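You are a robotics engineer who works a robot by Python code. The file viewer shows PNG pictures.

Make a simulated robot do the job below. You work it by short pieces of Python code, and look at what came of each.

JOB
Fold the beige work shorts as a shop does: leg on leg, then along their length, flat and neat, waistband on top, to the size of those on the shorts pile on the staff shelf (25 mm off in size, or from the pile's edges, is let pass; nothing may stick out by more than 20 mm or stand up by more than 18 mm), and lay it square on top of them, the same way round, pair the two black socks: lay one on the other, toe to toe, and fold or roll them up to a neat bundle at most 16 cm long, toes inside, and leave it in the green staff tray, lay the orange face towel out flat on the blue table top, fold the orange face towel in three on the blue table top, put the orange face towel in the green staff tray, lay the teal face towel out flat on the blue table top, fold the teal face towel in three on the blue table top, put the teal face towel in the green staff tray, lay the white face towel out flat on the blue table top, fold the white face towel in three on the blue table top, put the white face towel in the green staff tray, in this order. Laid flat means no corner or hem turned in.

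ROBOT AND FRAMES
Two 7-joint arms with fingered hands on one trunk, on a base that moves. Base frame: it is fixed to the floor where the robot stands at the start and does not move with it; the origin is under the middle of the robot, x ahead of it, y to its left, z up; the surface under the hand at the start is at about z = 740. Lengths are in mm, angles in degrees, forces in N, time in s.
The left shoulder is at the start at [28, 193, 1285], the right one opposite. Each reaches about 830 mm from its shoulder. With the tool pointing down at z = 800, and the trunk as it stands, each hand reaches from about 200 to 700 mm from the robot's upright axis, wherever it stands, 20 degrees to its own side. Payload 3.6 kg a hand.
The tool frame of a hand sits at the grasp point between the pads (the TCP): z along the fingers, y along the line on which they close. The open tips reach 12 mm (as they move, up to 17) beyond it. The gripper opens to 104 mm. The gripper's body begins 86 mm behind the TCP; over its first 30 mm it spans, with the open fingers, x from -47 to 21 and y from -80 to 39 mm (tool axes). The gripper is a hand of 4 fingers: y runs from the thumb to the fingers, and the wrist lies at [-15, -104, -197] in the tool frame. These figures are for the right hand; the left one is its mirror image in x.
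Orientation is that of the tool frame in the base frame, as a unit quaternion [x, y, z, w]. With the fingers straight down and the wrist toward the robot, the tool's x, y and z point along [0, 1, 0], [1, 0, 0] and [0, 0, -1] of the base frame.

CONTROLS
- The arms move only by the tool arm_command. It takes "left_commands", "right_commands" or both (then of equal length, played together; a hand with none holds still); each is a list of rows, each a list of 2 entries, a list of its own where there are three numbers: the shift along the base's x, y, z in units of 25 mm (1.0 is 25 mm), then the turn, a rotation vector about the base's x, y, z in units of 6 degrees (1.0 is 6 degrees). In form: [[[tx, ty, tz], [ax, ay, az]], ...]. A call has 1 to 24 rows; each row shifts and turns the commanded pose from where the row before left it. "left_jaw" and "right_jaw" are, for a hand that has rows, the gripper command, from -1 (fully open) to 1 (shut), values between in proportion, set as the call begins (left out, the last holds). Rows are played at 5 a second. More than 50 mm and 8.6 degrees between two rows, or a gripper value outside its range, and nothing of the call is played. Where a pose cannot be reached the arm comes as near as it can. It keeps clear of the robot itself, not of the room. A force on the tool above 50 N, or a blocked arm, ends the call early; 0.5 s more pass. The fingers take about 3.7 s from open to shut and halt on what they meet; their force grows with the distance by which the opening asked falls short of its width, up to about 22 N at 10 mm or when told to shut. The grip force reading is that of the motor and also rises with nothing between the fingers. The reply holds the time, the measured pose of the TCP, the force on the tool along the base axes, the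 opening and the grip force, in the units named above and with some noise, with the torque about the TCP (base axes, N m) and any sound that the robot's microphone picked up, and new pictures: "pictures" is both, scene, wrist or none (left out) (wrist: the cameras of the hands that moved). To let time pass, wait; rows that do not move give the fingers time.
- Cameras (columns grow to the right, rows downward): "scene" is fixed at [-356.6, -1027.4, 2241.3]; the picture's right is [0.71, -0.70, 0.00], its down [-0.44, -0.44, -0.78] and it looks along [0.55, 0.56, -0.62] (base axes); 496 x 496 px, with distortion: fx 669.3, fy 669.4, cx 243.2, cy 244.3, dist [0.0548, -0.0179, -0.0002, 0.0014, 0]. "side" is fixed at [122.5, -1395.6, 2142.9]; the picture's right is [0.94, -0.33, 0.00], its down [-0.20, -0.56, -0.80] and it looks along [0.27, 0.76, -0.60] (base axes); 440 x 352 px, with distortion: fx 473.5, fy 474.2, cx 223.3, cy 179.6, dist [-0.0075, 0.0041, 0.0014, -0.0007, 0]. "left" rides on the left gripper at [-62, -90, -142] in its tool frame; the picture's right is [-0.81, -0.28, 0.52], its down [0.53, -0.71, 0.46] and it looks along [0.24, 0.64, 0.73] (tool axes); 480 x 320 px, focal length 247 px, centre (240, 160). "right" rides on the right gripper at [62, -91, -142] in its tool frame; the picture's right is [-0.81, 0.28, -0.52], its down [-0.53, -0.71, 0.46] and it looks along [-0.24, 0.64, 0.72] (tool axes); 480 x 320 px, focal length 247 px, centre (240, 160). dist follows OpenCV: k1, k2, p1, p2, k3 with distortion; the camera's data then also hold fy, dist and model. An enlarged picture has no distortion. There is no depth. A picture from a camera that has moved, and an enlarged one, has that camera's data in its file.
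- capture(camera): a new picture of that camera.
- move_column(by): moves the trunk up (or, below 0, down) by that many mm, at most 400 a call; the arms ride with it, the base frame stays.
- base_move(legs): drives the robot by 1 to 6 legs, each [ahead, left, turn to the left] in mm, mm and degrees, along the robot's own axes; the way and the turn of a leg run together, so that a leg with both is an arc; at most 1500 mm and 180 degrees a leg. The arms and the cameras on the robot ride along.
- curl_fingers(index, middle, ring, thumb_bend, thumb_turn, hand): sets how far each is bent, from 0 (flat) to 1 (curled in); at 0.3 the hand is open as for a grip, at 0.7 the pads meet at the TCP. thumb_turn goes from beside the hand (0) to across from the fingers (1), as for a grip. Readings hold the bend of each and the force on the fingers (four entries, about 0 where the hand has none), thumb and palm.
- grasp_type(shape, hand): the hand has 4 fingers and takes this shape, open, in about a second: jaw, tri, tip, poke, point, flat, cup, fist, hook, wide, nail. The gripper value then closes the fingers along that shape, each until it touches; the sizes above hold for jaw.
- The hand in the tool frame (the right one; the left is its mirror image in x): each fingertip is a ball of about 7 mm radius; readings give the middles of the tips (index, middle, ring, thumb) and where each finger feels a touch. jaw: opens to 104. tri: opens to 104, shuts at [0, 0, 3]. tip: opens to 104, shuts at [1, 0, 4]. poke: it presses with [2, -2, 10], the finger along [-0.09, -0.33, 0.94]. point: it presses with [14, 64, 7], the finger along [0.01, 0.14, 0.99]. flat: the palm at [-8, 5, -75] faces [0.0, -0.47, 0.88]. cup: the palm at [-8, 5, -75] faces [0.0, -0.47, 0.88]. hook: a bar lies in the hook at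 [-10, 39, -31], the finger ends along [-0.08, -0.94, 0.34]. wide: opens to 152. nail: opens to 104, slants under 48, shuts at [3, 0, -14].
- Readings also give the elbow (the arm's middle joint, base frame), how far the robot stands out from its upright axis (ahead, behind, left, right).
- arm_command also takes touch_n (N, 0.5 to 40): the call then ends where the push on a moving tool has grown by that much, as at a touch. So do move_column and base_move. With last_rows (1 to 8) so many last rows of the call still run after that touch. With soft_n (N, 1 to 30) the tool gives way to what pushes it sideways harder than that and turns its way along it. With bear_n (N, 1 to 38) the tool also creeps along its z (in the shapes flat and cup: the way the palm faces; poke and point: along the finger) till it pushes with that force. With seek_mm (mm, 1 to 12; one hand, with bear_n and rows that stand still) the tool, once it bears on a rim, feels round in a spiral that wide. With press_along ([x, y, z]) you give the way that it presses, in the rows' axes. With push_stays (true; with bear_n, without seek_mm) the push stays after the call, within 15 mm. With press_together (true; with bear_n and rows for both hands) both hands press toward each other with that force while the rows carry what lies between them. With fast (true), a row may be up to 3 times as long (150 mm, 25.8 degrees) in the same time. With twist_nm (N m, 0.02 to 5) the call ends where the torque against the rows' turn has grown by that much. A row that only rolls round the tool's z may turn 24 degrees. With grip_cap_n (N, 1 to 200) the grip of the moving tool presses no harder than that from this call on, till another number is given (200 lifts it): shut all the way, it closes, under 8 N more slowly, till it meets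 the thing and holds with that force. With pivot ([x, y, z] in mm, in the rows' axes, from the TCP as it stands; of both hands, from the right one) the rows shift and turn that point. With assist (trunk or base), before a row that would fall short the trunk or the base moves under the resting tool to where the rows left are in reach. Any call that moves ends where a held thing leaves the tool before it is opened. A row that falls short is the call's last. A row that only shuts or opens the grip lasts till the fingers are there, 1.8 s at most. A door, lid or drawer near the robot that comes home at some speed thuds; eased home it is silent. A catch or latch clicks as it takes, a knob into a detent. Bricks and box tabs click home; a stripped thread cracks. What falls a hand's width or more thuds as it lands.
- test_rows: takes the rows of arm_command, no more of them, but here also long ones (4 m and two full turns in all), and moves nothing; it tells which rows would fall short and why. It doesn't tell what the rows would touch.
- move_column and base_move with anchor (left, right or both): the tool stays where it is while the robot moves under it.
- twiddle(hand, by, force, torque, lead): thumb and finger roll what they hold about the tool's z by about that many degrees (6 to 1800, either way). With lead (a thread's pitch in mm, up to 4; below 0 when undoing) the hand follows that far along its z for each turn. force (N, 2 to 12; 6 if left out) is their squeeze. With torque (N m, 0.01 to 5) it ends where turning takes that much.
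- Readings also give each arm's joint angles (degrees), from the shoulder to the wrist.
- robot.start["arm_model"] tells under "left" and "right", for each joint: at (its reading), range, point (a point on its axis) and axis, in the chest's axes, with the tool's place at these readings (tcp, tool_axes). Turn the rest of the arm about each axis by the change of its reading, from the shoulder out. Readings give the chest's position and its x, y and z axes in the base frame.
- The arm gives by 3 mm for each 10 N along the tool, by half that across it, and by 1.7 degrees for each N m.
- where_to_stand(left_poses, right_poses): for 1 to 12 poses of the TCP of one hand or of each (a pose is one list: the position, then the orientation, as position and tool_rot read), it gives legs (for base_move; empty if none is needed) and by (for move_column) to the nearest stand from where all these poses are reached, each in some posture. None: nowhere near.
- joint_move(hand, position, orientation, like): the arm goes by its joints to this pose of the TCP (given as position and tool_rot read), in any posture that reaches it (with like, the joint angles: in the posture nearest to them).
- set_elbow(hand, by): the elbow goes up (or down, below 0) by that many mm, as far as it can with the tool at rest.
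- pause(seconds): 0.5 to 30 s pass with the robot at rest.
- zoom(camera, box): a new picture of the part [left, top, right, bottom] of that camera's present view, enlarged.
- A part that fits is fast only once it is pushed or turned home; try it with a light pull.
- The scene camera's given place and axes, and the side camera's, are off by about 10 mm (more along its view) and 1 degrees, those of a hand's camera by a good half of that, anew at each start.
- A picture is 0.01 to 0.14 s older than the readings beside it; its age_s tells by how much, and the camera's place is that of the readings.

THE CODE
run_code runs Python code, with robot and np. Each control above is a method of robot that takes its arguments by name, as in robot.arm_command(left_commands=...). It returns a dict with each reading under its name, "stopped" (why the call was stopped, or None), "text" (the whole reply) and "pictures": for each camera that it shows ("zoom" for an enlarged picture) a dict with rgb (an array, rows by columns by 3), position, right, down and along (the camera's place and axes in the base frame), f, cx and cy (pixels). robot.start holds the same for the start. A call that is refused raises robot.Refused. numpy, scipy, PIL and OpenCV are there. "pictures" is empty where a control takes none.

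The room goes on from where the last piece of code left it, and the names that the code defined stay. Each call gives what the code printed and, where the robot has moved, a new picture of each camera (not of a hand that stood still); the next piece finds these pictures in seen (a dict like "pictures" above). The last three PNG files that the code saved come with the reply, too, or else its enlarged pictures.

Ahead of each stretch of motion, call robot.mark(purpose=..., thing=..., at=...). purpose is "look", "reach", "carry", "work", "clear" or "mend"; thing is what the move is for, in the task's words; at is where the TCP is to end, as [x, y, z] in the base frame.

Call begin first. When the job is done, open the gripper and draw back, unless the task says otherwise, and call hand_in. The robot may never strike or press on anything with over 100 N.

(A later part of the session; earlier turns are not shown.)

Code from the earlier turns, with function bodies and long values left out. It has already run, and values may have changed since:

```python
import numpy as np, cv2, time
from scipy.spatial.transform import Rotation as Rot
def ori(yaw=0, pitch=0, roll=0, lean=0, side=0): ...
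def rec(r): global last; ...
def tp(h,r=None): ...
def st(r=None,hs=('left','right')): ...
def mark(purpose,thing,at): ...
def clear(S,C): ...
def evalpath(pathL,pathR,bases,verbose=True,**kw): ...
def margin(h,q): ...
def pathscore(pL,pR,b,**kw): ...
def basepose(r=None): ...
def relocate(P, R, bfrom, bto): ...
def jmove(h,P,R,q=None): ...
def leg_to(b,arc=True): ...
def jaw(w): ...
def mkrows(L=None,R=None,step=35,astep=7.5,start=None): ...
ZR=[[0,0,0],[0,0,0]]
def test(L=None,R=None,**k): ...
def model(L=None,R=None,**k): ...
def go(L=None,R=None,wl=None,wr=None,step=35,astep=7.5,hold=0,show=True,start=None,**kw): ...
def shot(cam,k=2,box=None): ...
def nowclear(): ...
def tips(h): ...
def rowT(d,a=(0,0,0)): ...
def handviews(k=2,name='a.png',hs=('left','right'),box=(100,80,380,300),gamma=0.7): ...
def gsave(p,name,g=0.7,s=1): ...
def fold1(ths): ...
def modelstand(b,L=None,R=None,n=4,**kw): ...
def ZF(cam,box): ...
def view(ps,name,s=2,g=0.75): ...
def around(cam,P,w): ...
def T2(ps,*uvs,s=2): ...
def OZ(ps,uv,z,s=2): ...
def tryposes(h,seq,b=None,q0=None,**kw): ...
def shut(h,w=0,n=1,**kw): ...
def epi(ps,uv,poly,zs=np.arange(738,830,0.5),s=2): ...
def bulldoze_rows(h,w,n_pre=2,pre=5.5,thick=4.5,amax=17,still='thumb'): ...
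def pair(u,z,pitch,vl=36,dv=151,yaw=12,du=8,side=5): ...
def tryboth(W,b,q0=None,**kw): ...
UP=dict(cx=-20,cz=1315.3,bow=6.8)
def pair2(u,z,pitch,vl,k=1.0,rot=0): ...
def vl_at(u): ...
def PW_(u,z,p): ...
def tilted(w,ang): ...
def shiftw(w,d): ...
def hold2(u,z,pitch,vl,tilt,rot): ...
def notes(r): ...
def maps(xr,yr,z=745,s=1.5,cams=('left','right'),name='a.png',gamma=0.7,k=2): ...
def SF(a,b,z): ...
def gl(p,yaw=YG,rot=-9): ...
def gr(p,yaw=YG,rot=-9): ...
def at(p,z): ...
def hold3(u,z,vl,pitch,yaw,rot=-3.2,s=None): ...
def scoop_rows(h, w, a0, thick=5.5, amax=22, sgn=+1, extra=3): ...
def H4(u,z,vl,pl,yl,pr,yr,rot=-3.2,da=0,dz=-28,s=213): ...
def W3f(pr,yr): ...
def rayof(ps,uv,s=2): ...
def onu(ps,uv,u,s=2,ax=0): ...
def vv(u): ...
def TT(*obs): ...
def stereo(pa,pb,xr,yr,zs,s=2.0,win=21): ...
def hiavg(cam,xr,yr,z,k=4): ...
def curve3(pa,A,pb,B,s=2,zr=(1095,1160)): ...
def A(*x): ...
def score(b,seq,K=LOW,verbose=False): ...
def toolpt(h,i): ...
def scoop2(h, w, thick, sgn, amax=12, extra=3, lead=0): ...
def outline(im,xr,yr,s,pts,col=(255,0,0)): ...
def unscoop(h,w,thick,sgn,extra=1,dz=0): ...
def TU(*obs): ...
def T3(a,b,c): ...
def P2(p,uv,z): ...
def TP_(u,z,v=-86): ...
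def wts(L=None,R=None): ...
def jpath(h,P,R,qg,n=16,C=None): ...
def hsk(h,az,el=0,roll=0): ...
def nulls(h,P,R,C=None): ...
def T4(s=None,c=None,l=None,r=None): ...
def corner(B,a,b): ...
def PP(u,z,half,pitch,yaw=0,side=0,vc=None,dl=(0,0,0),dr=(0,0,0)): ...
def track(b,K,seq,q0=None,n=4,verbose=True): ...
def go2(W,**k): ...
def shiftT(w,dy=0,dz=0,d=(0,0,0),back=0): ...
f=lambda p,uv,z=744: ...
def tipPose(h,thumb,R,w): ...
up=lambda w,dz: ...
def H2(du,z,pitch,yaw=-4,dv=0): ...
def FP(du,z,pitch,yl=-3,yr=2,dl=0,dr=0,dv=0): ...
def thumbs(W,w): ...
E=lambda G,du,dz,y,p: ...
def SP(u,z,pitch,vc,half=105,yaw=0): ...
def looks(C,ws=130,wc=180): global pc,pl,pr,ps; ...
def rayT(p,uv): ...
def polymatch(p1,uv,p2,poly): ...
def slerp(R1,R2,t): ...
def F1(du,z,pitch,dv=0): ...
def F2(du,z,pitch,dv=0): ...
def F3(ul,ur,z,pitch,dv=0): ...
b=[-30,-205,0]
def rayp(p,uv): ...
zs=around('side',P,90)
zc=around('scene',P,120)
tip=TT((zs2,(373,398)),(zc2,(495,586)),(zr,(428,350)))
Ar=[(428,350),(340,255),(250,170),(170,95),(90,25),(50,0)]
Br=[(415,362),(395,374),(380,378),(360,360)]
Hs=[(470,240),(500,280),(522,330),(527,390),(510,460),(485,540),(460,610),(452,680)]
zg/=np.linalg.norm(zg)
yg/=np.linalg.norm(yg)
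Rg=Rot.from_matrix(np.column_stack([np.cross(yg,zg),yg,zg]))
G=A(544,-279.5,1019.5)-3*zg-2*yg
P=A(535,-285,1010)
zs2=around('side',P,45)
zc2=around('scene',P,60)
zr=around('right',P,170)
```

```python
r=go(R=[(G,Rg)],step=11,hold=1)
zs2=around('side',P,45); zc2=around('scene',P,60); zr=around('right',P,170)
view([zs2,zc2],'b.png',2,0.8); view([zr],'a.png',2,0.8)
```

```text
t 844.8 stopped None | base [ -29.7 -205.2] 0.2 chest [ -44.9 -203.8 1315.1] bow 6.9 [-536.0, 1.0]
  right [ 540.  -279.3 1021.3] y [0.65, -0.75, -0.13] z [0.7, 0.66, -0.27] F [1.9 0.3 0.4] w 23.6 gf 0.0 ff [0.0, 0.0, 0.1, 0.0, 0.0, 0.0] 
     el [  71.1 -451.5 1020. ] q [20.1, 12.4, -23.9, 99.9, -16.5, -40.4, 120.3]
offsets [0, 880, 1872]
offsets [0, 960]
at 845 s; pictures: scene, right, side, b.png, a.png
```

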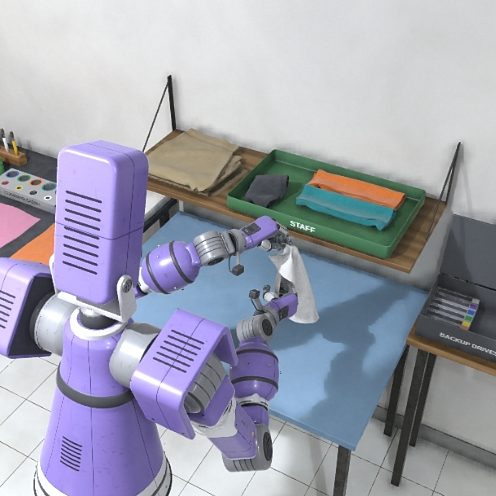

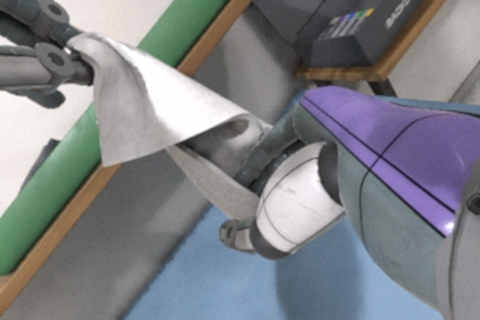

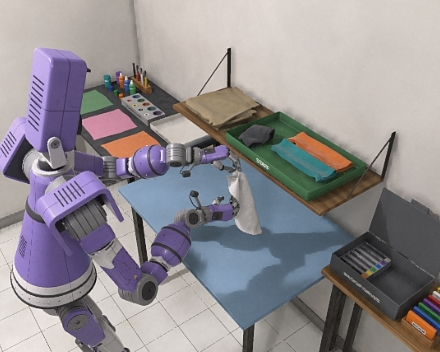

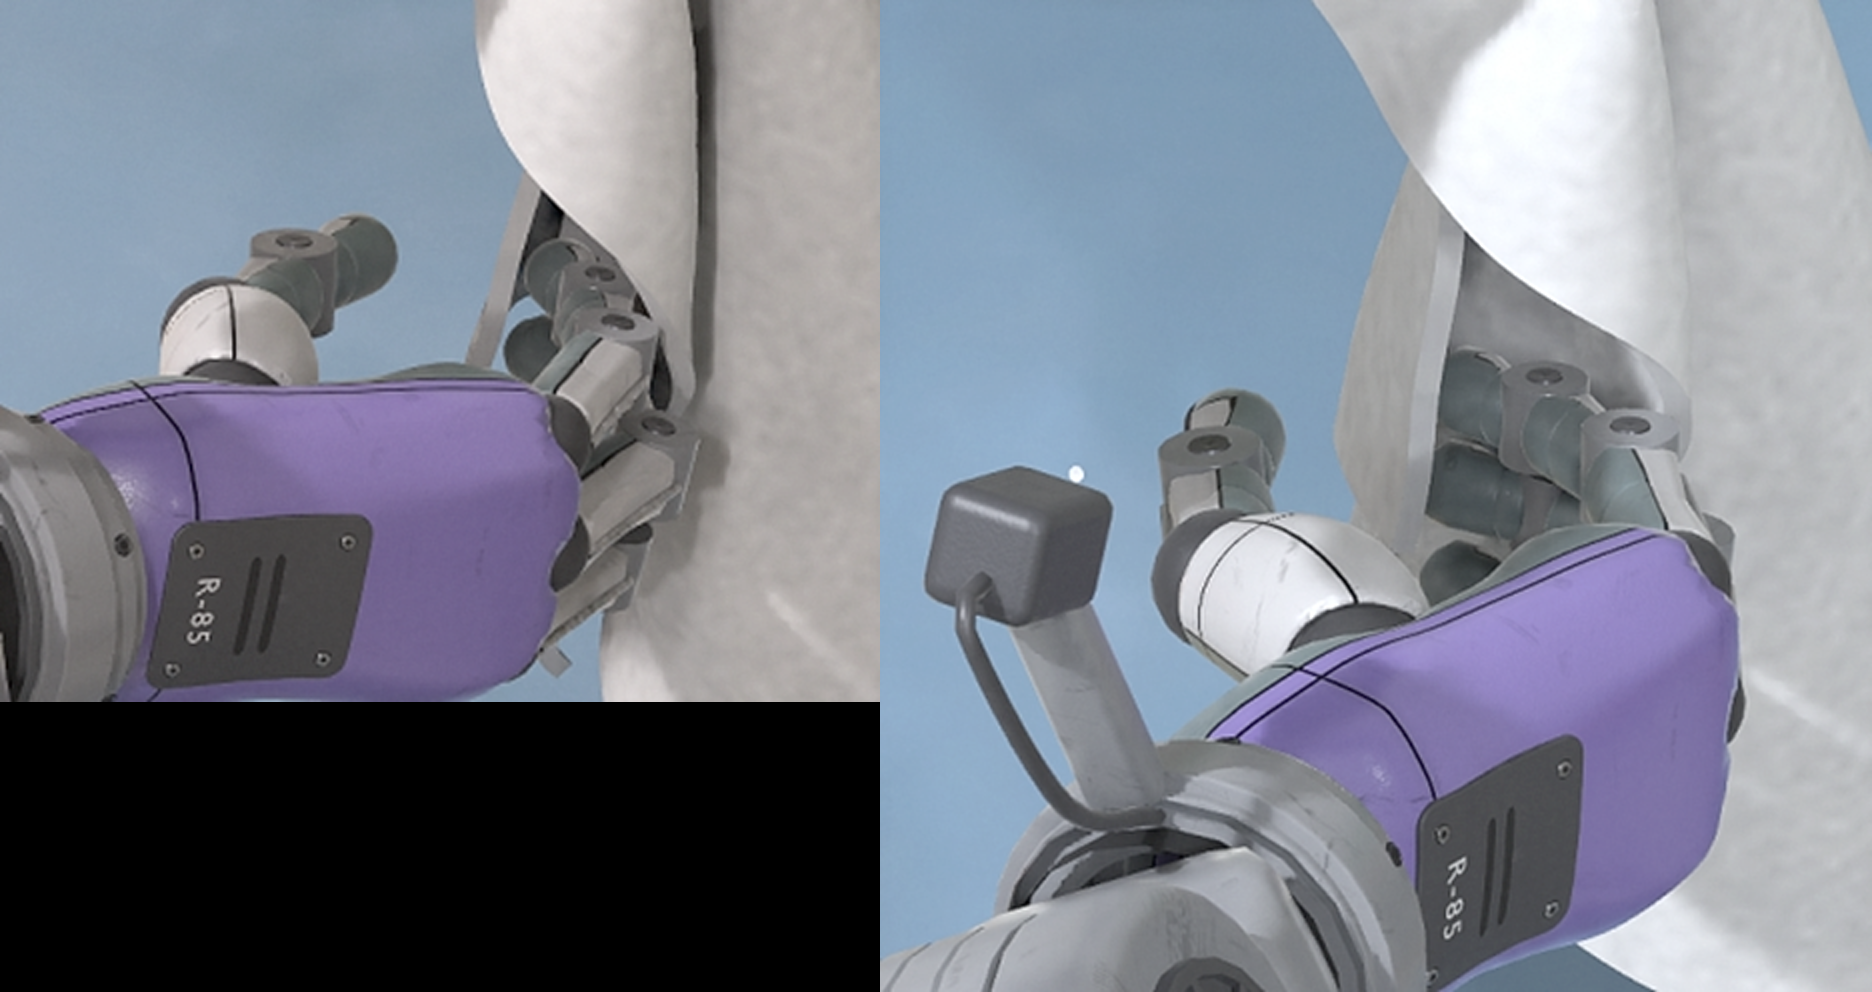

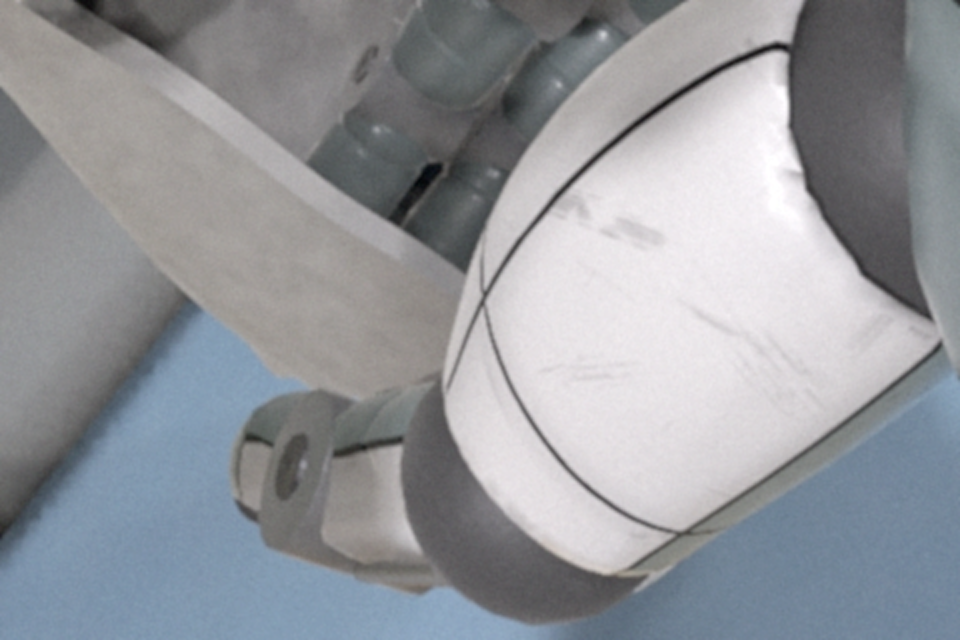

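```python
X,e=TT((zs2,(478,368)),(zc2,(525,560))); p,R=tp('right'); print(X,e,np.round(R.inv().apply(X-p),1))
for uv in [(545,480),(553,400),(563,300)]:
    X=polymatch(zc2,uv,zr,[(100,20),(200,95),(300,175),(400,245),(470,290),(560,340)]); print(np.round(R.inv().apply(X-p),1))
X=polymatch(zr,(275,372),zc2,[(462,380),(455,440),(470,490),(490,530)]); print('B',np.round(R.inv().apply(X-p),1))
```

```text
[ 535.8 -289.1 1004.5] [3.4 3.4] [-18.1   6.8  -4.8]
[-12.9  12.9   5.7]
[ 2.  13.   5.3]
[21.2 12.6  2.5]
B [-6.3  5.8 37.3]
at 845 s; pictures: none, as the robot has not moved
```

```python
As=[(478,365),(492,315),(505,265),(518,220),(532,180)]
for uv in [(540,480),(548,400),(560,310),(572,240)]:
    X=polymatch(zc2,uv,zs2,As); print(np.round(X),np.round(R.inv().apply(X-p),1))
print('thumb',np.round(R.inv().apply(TT((zs2,(358,252)),(zc2,(358,432)))[0]-p),1),'index',np.round(R.inv().apply(TT((zs2,(560,272)),(zc2,(588,388)))[0]-p),1))
```

```text
[ 538. -291. 1016.] [-6.3  7.8 -7.4]
[ 543. -289. 1029.] [ 7.7  8.4 -6.5]
[ 549. -288. 1044.] [23.1  9.7 -5.4]
[ 551. -289. 1052.] [31.8 10.6 -6.9]
thumb [ -0.2 -20.7   2.6] index [ 5.1 18.2  3.5]
at 845 s; pictures: none, as the robot has not moved
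```

```python
r=go(R=[(G+8*zg+1*yg,Rg)],step=8,show=False)
r=rec(robot.arm_command(right_commands=[rowT(1.2*yg)]*3+[ZR]*4,right_jaw=1)); st(hs=['right'])
zs2=around('side',P,45); zc2=around('scene',P,60); zr=around('right',P,170)
view([zs2,zc2],'b.png',2,0.8); view([zr],'a.png',2,0.8)
Lw=[(A(585,-255,1150),ori(-27,pitch=42))]; Rw=[(A(520,-335,1115),hsk('right',30,-20))]
print(score(b,[(Lw[0],Rw[0])],UP,True))
```

```text
t 848.6 stopped None | base [ -29.7 -205.2] 0.2 chest [ -45.  -203.7 1315.2] bow 6.8 [-536.0, 1.0]
  right [ 549.5 -278.9 1017.3] y [0.64, -0.75, -0.13] z [0.71, 0.65, -0.27] F [1.8 0.2 0.4] w 0.0 gf 22.2 ff [0.0, 0.0, 0.0, 0.0, 0.0, 0.0] 
     el [  79.3 -451.9 1023. ] q [21.7, 12.5, -25.1, 97.0, -18.3, -39.1, 123.4]
offsets [0, 880, 1872]
offsets [0, 960]
l e0 [59, 17, -51, 91, 10, -41, 39] ('tray', 7, 177) b172 | r e0 [19, 0, -11, 116, -22, -57, 97] ('tray', 7, 257) b36 | arms 36
{'e': 0, 'env': 177, 'body': 36, 'jm': 23, 'arms': 36}
at 850 s; pictures: scene, right, side, b.png, a.png
```

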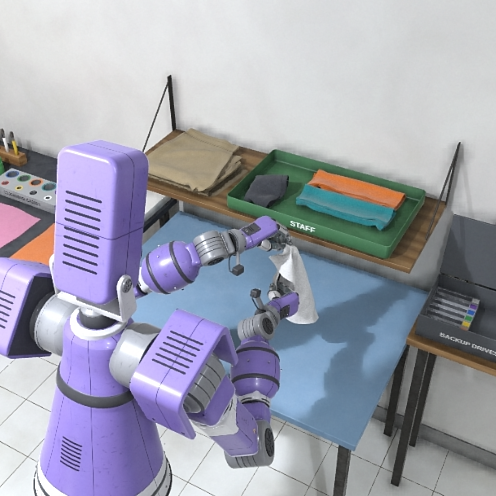

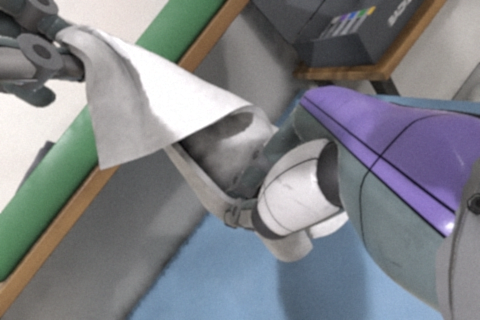

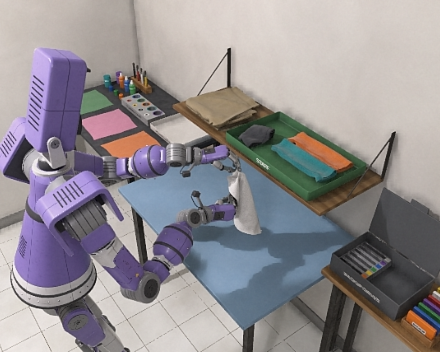

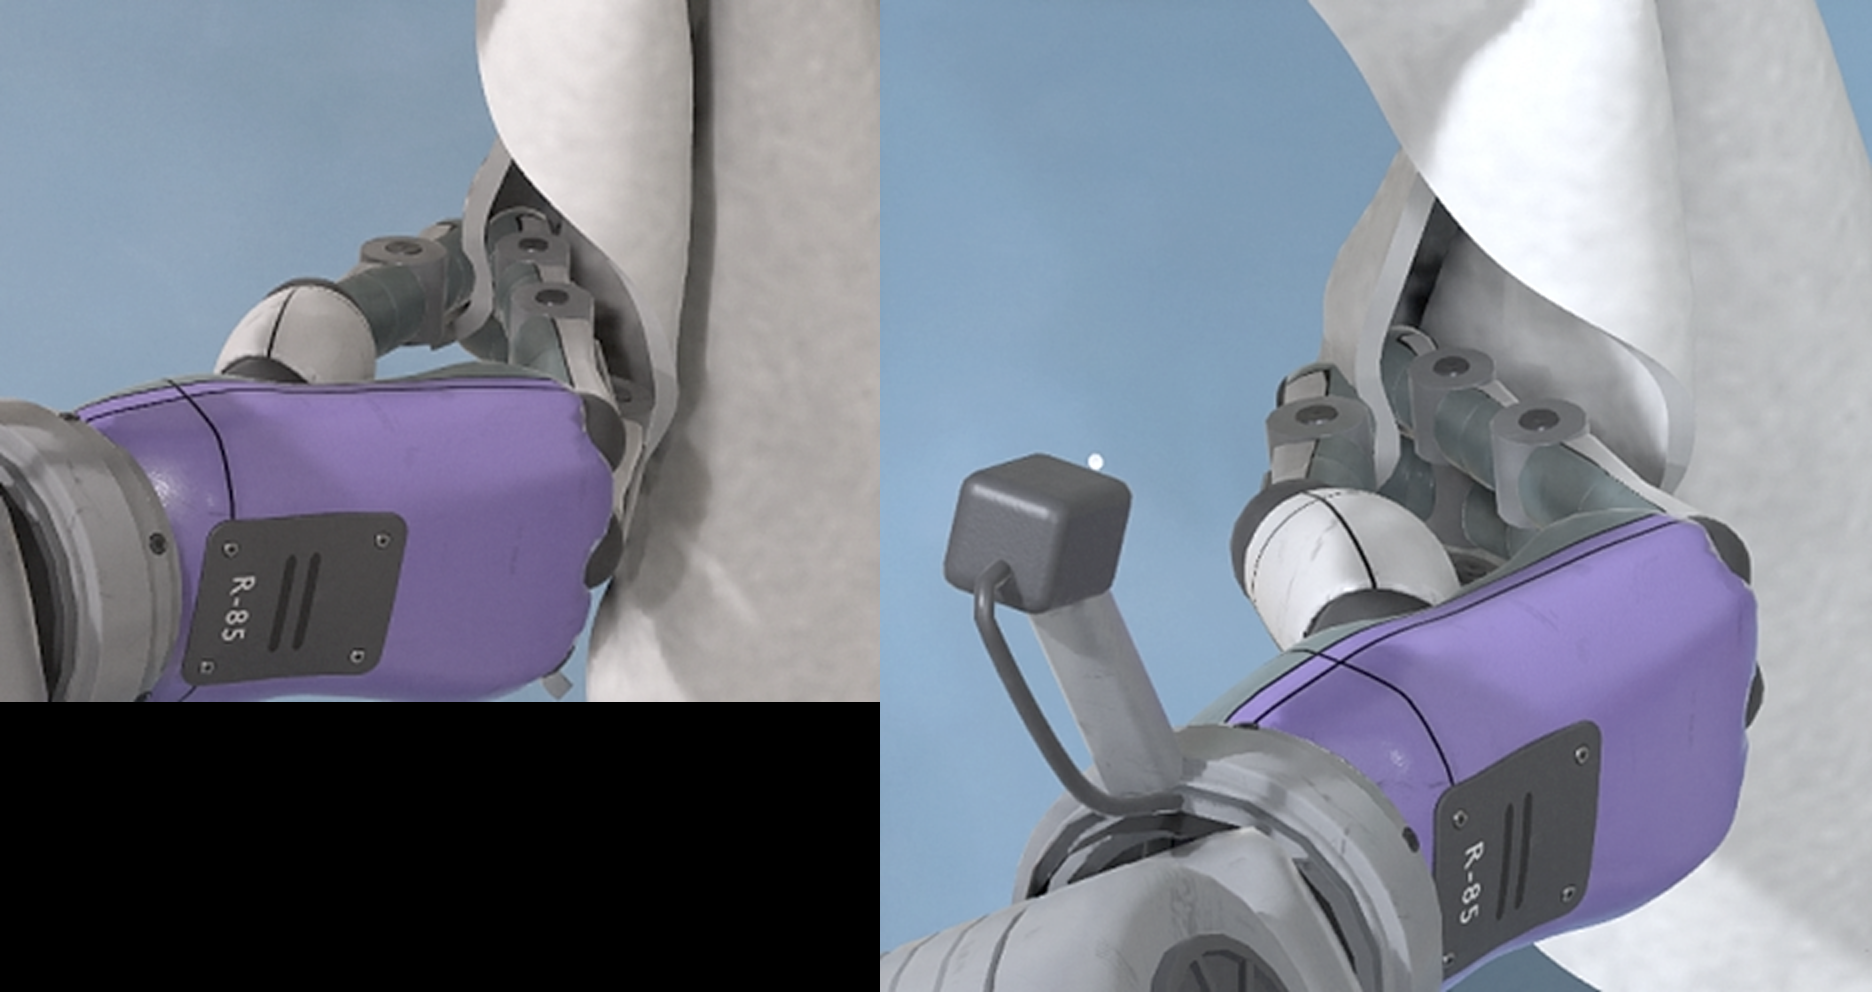

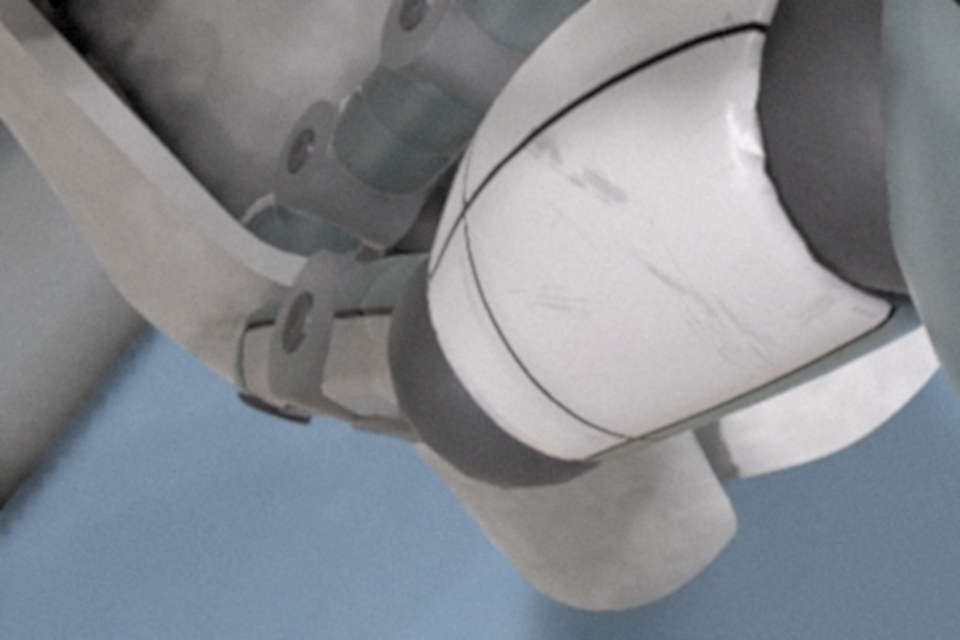

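```python
mark('carry','white face towel',(570,-265,1150))
r=go(L=[(A(585,-255,1140),ori(-25,pitch=42)),(A(600,-228,1115),ori(-22,pitch=42))],R=[(A(525,-305,1065),hsk('right',38,-18)),(A(528,-320,1115),hsk('right',32,-22))],step=18)
zs2=around('side',A(550,-280,1030),90); zc2=around('scene',A(550,-280,1030),120); view([zs2,zc2],'b.png',2,0.8)
```

```text
t 851.9 stopped None | base [ -29.7 -205.1] 0.2 chest [ -44.8 -203.8 1315.1] bow 6.9 [-536.0, 1.0]
  left [ 600.3 -228.  1115. ] y [0.69, -0.28, 0.67] z [0.62, -0.25, -0.74] F [1.  0.8 0.8] w 0.0 gf 21.7 ff [0.1, 0.0, 0.0, 0.1, 0.0, 0.0] 
     el [ 203.8   47.5 1107. ] q [51.1, 14.4, -43.7, 88.7, 3.5, -39.8, 35.4]
  right [ 528.1 -319.6 1114.7] y [0.53, -0.85, -0.0] z [0.78, 0.49, -0.38] F [1.8 1.  0.5] w 0.0 gf 21.8 ff [0.0, 0.0, 0.0, 0.0, 0.0, 0.0] 
     el [  98.2 -461.9 1032. ] q [25.6, 14.4, -23.8, 115.4, -18.9, -65.7, 112.8]
offsets [0, 880, 1872]
at 854 s; pictures: scene, right, left, side, b.png
```

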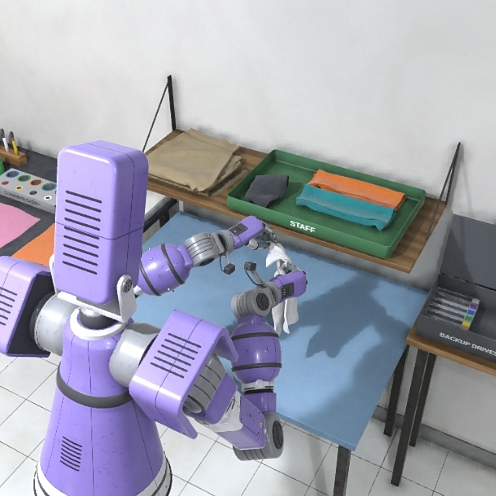

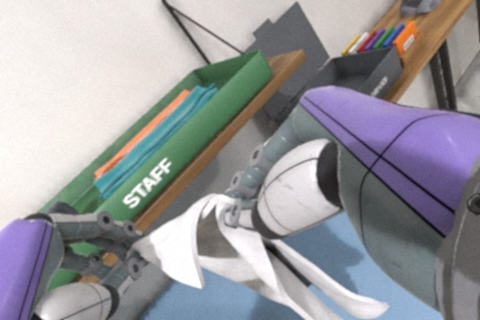

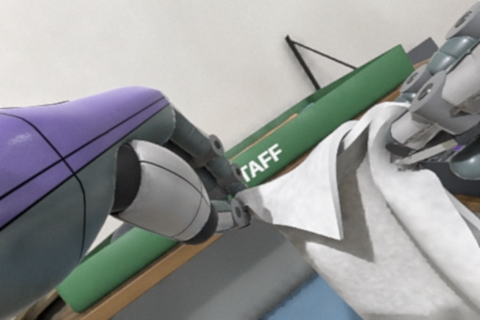

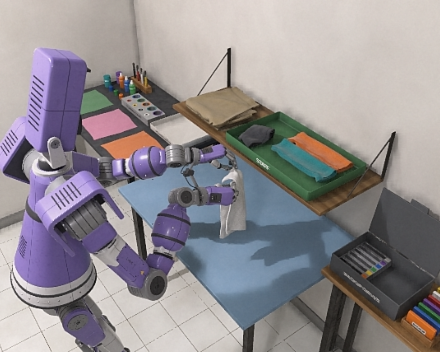

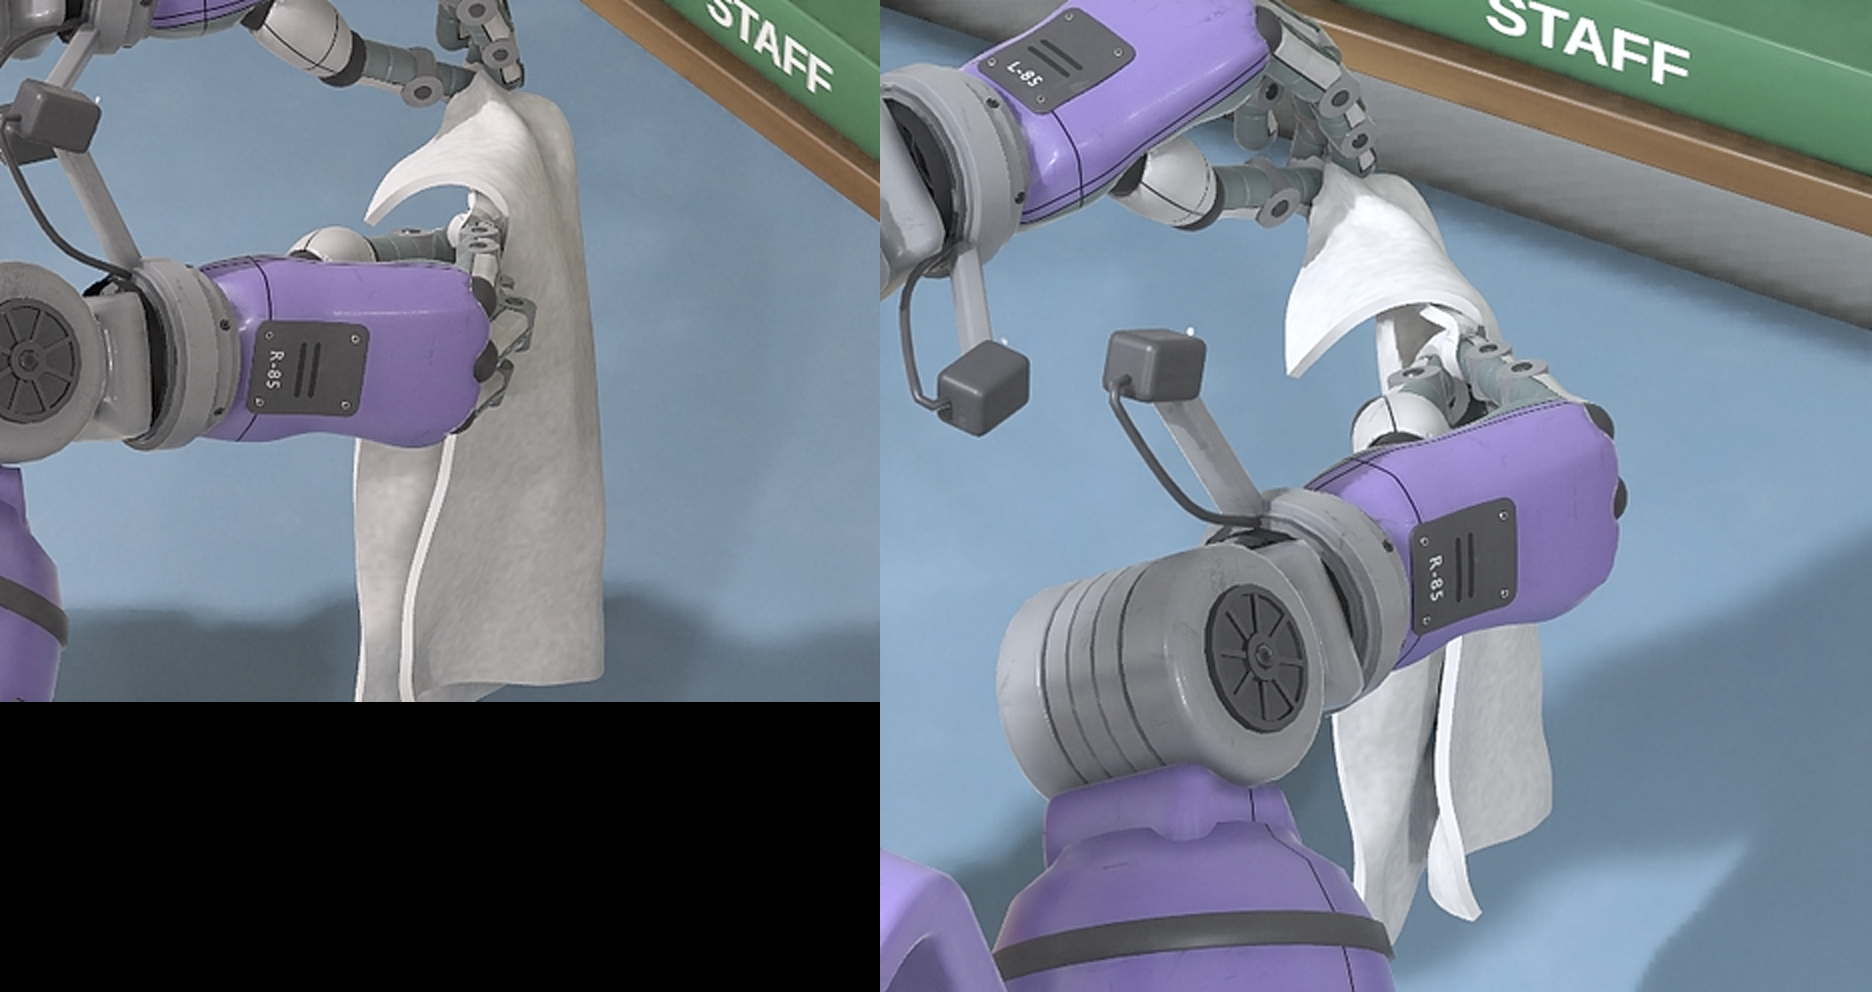

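```python
Lh=hsk('left',-35,-20)
R1=tp('left')[1]
Lw=[(A(596,-190,1135),R1),(A(540,-110,1090),slerp(R1,Lh,0.3)),(A(470,-85,1000),slerp(R1,Lh,0.75))]
Rw=[(A(532,-318,1125),hsk('right',30,-23)),(A(548,-298,1145),hsk('right',22,-25)),(A(565,-275,1155),hsk('right',14,-27))]
track(b,UP,[(tp('left'),tp('right'))]+list(zip(Lw,Rw)))
mark('clear','white face towel',Lw[0][0])
r=rec(robot.arm_command(left_commands=[ZR]*2,left_jaw=jaw(44)))
mark('reach','white face towel',Lw[-1][0])
r=go(L=Lw,R=Rw,hold=5)
P=A(550,-260,960); looks(P,130,170)
```

```text
[52, 14, -44, 87, 4, -39, 35] e0 tray9:80 b165 | [26, 14, -24, 114, -19, -65, 113] e0 shelf9:167 b95
[53, 21, -43, 93, 11, -40, 34] e0 tray9:90 b176 | [28, 12, -24, 114, -21, -69, 112] e0 tray9:165 b97
[28, 23, -25, 107, 2, -38, 51] e0 tray9:139 b122 | [35, 4, -27, 108, -31, -78, 114] e0 tray9:155 b100
[2, 2, -6, 111, -10, -28, 69] e0 shelf9:221 b-8 | [42, -4, -30, 98, -40, -85, 118] e0 tray9:144 b106
t 858.9 stopped None | base [ -29.7 -205.2] 0.2 chest [ -44.8 -203.7 1315.1] bow 6.9 [-536.0, 1.0]
  left [470.2 -85.1 999.9] y [0.69, 0.66, 0.29] z [0.71, -0.53, -0.47] F [1.8 1.3 0.9] w 43.3 gf 0.0 ff [0.0, 0.0, 0.1, 0.0, 0.1, 0.0] 
     el [ -22.1   23.5 1001. ] q [2.4, 7.5, -11.5, 111.3, -18.1, -29.2, 82.5]
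  right [ 564.6 -274.7 1155.6] y [0.24, -0.97, 0.01] z [0.86, 0.21, -0.46] F [1.4 1.6 0.8] w 0.0 gf 22.0 ff [0.1, 0.0, 0.1, 0.1, 0.0, 0.0] 
     el [ 197.6 -410.7 1092. ] q [48.1, 6.3, -41.7, 99.2, -30.2, -93.4, 127.9]
offsets [0, 880, 1872]
offsets [0, 960, 1920]
at 864 s; pictures: scene, right, left, side, b.png, a.png
```

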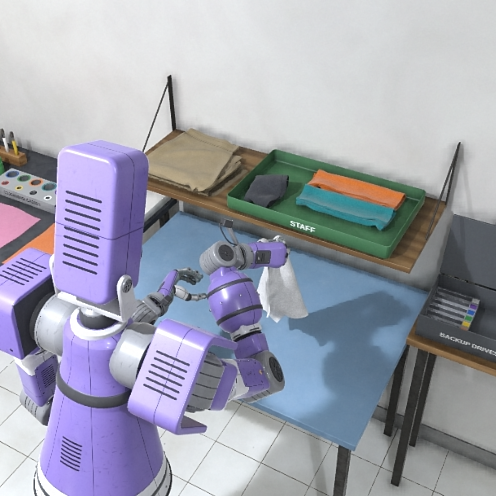

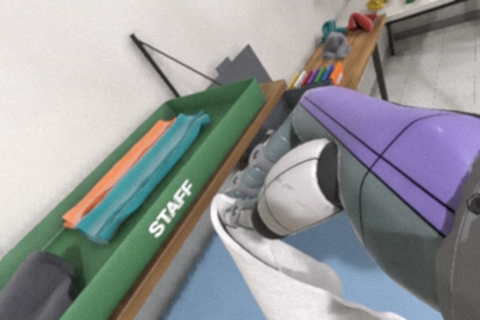

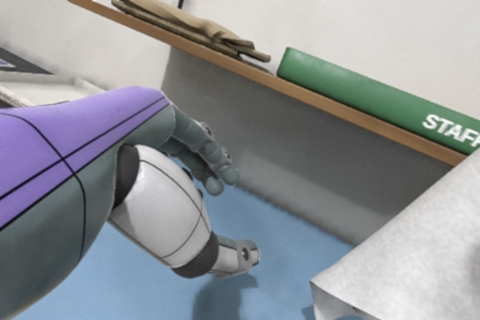

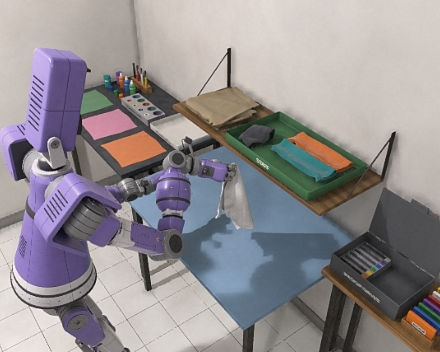

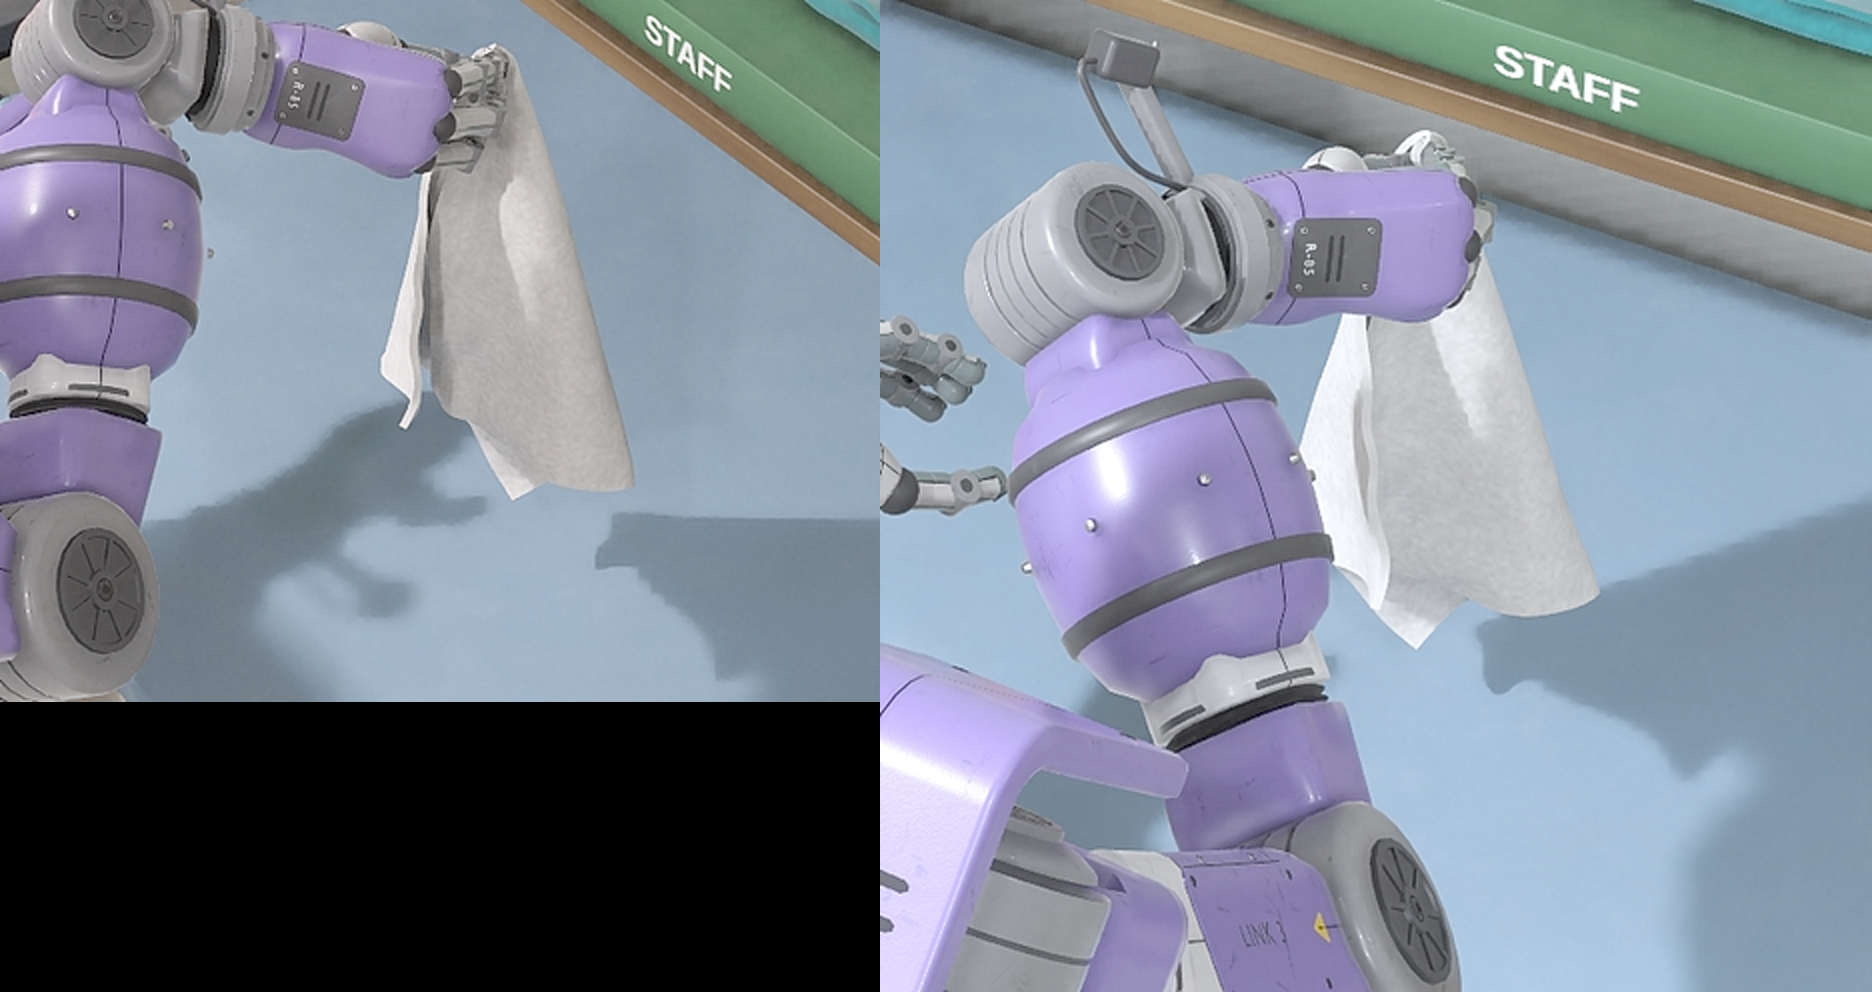

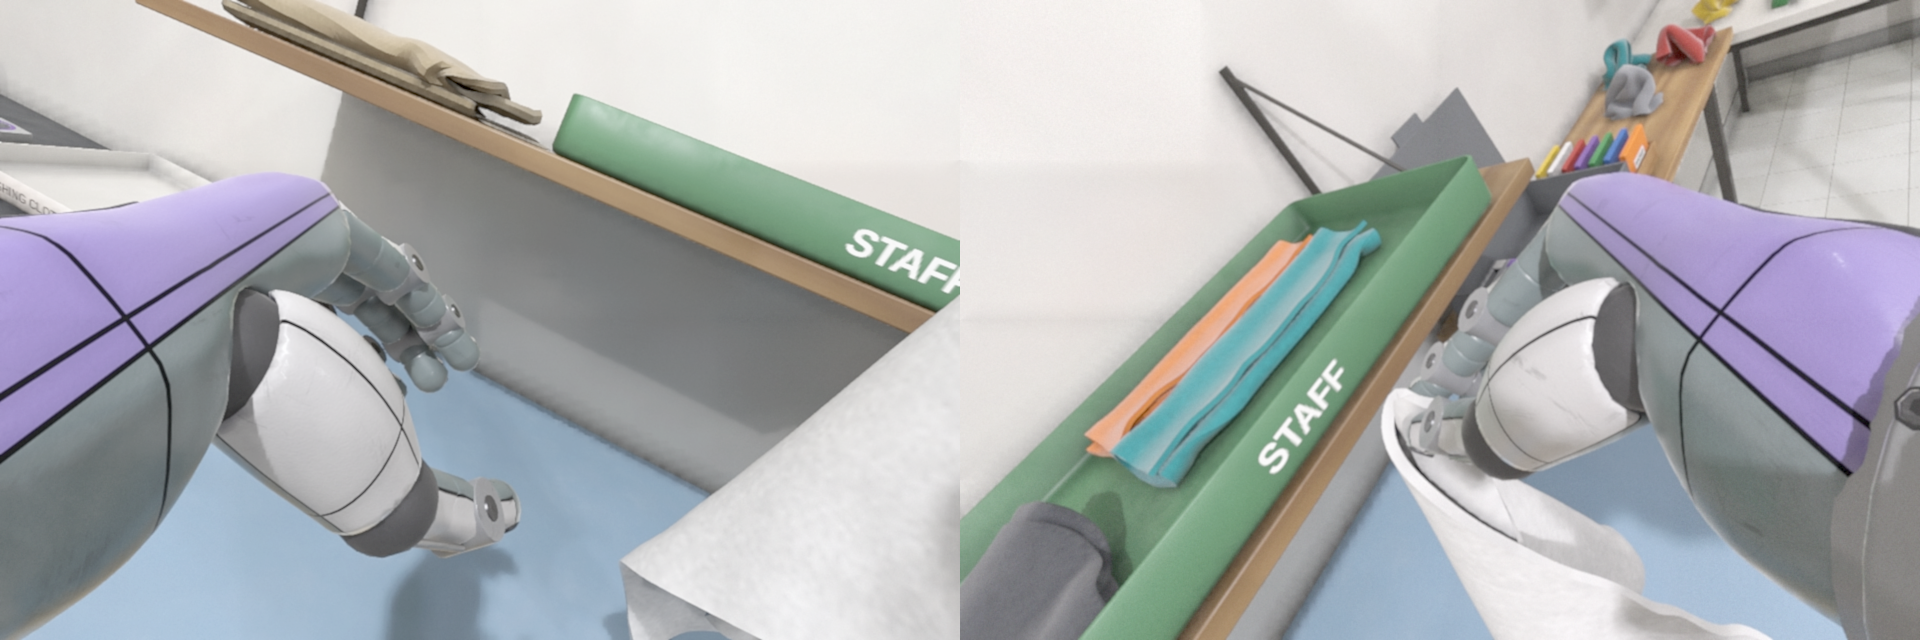

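```python
X=T4(s=(404,428),c=(498,607)); print(X)
zs2=around('side',X[0]+A(10,10,30),50); zc2=around('scene',X[0]+A(10,10,30),66); zl=ZF('left',[280,170,480,320-17]) ; view([zs2,zc2],'b.png',2,0.9)
```

```text
(array([ 505.4, -282.3,  940.9]), array([0.9, 0.9]))
offsets [0, 880, 1872]
at 864 s; pictures: b.png
```

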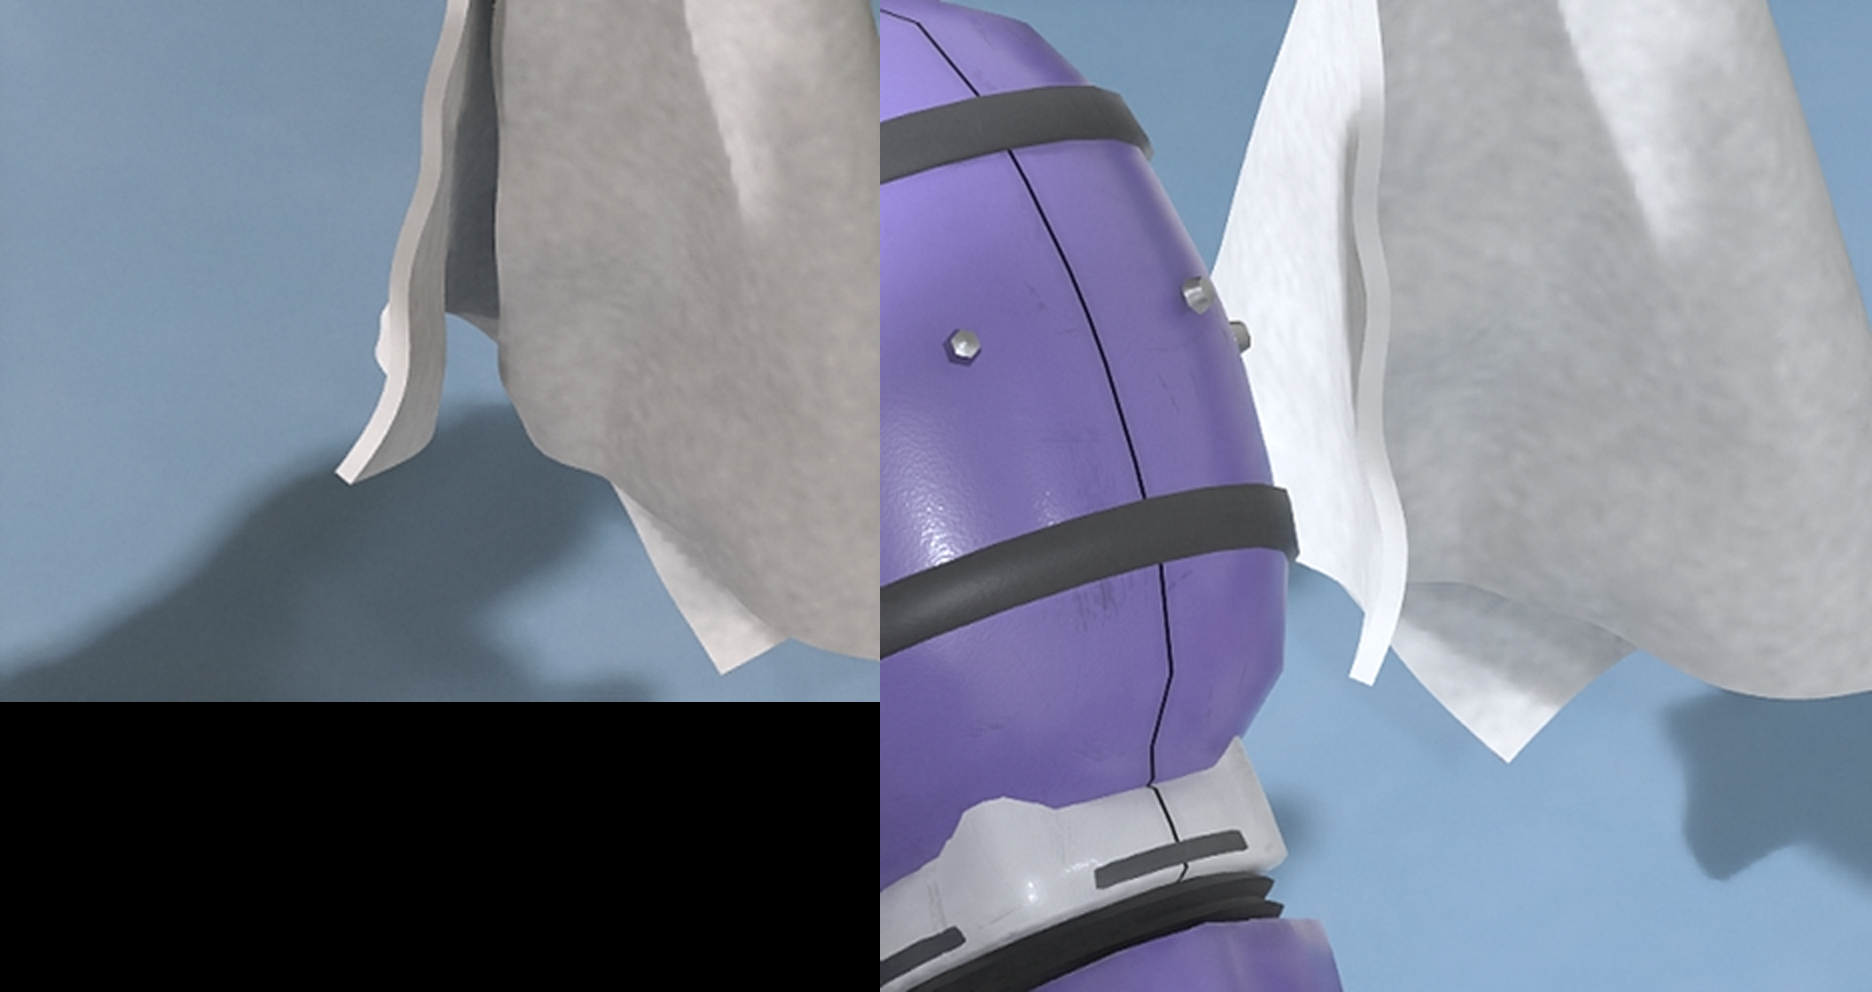

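```python
cur=(tp('left'),tp('right'))
for az,el,v in [(-20,-30,-260),(-25,-35,-290),(-32,-40,-290),(-32,-40,-330)]:
    Rh=(A(600,v,1165),hsk('right',az,el))
    off=Rot.from_euler('z',az-14,degrees=True).apply([-45,2,-202])
    Lg=(Rh[0]+off,hsk('left',az+8,-28,10)); Lpre=(Lg[0]-70*Lg[1].as_matrix()[:,2],Lg[1])
    print(az,el,v); track(b,UP,[cur,(Lpre,Rh),(Lg,Rh)]); t=test(L=[Lpre,Lg],R=[Rh,Rh]) ; print(score(b,[(Lg,Rh)],UP))
```

```text
-20 -30 -260
[3, 8, -11, 110, -18, -29, 83] e0 shelf9:221 b14 | [49, 6, -42, 98, -30, -93, 128] e0 tray9:145 b144
[17, -21, -26, 82, -78, -60, 132] e0 shelf9:209 b-27 | [72, -19, -39, 41, -40, -106, 154] e0 tray9:126 b97
[35, -17, -34, 56, -70, -64, 149] e0 shelf9:164 b52 | [74, -18, -44, 40, -35, -107, 155] e0 tray9:125 b98
test 7 every row is in reach
left fingertips at the last pose, as now bent (base frame): [[613.0, -30.0, 971.0], [605.0, -28.0, 956.0], [594.0, -26.0, 944.0], [610.0, -88.0, 958.0]]
right fingertips at the last pose, as now bent (base frame): [[657.0, -77.0, 1169.0], [649.0, -73.0, 1154.0], [638.0, -73.0, 1141.0], [654.0, -66.0, 1164.0]]
{'e': 1, 'env': 164, 'body': 87, 'jm': 5, 'arms': 52}
-25 -35 -290
[3, 8, -11, 110, -18, -29, 83] e0 shelf9:221 b14 | [49, 6, -42, 98, -30, -93, 128] e0 tray9:145 b144
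[17, -21, -27, 81, -76, -56, 130] e0 shelf9:202 b-26 | [76, -19, -34, 35, -39, -107, 152] e0 tray9:126 b93
[35, -18, -35, 55, -69, -60, 148] e0 shelf9:159 b54 | [77, -18, -38, 35, -35, -108, 153] e0 tray9:126 b94
test 8 every row is in reach
left fingertips at the last pose, as now bent (base frame): [[626.0, -55.0, 971.0], [618.0, -52.0, 956.0], [607.0, -49.0, 943.0], [618.0, -112.0, 958.0]]
right fingertips at the last pose, as now bent (base frame): [[666.0, -106.0, 1168.0], [657.0, -102.0, 1154.0], [645.0, -100.0, 1142.0], [663.0, -94.0, 1164.0]]
{'e': 1, 'env': 158, 'body': 87, 'jm': 6, 'arms': 68}
-32 -40 -290
[3, 8, -11, 110, -18, -29, 83] e0 shelf9:221 b14 | [49, 6, -42, 98, -30, -93, 128] e0 tray9:145 b144
[15, -20, -22, 87, -69, -45, 119] e0 shelf9:191 b-33 | [84, -22, -29, 20, -35, -107, 157] e16 tray10:129 b76
[31, -16, -29, 61, -69, -50, 140] e0 shelf9:152 b43 | [84, -22, -32, 20, -32, -108, 158] e14 tray10:130 b76
test 9 every row is in reach
left fingertips at the last pose, as now bent (base frame): [[632.0, -52.0, 971.0], [625.0, -48.0, 956.0], [614.0, -44.0, 943.0], [617.0, -107.0, 957.0]]
right fingertips at the last pose, as now bent (base frame): [[666.0, -107.0, 1168.0], [656.0, -101.0, 1155.0], [643.0, -98.0, 1143.0], [664.0, -95.0, 1164.0]]
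{'e': 13, 'env': 161, 'body': 77, 'jm': 3, 'arms': 100}
-32 -40 -330
[3, 8, -11, 110, -18, -29, 83] e0 shelf9:221 b14 | [49, 6, -42, 98, -30, -93, 128] e0 tray9:145 b144
[18, -22, -27, 80, -72, -50, 126] e0 shelf9:191 b-22 | [83, -19, -28, 23, -37, -107, 154] e1 tray10:120 b84
[37, -18, -37, 52, -67, -55, 148] e0 shelf9:152 b58 | [84, -19, -32, 21, -33, -106, 155] e0 tray10:119 b82
test 9 every row is in reach
left fingertips at the last pose, as now bent (base frame): [[644.0, -90.0, 971.0], [636.0, -86.0, 956.0], [625.0, -82.0, 943.0], [628.0, -146.0, 957.0]]
right fingertips at the last pose, as now bent (base frame): [[677.0, -145.0, 1168.0], [668.0, -139.0, 1155.0], [655.0, -136.0, 1143.0], [676.0, -133.0, 1164.0]]
{'e': 1, 'env': 150, 'body': 87, 'jm': 7, 'arms': 96}
at 864 s; pictures: scene, side
```

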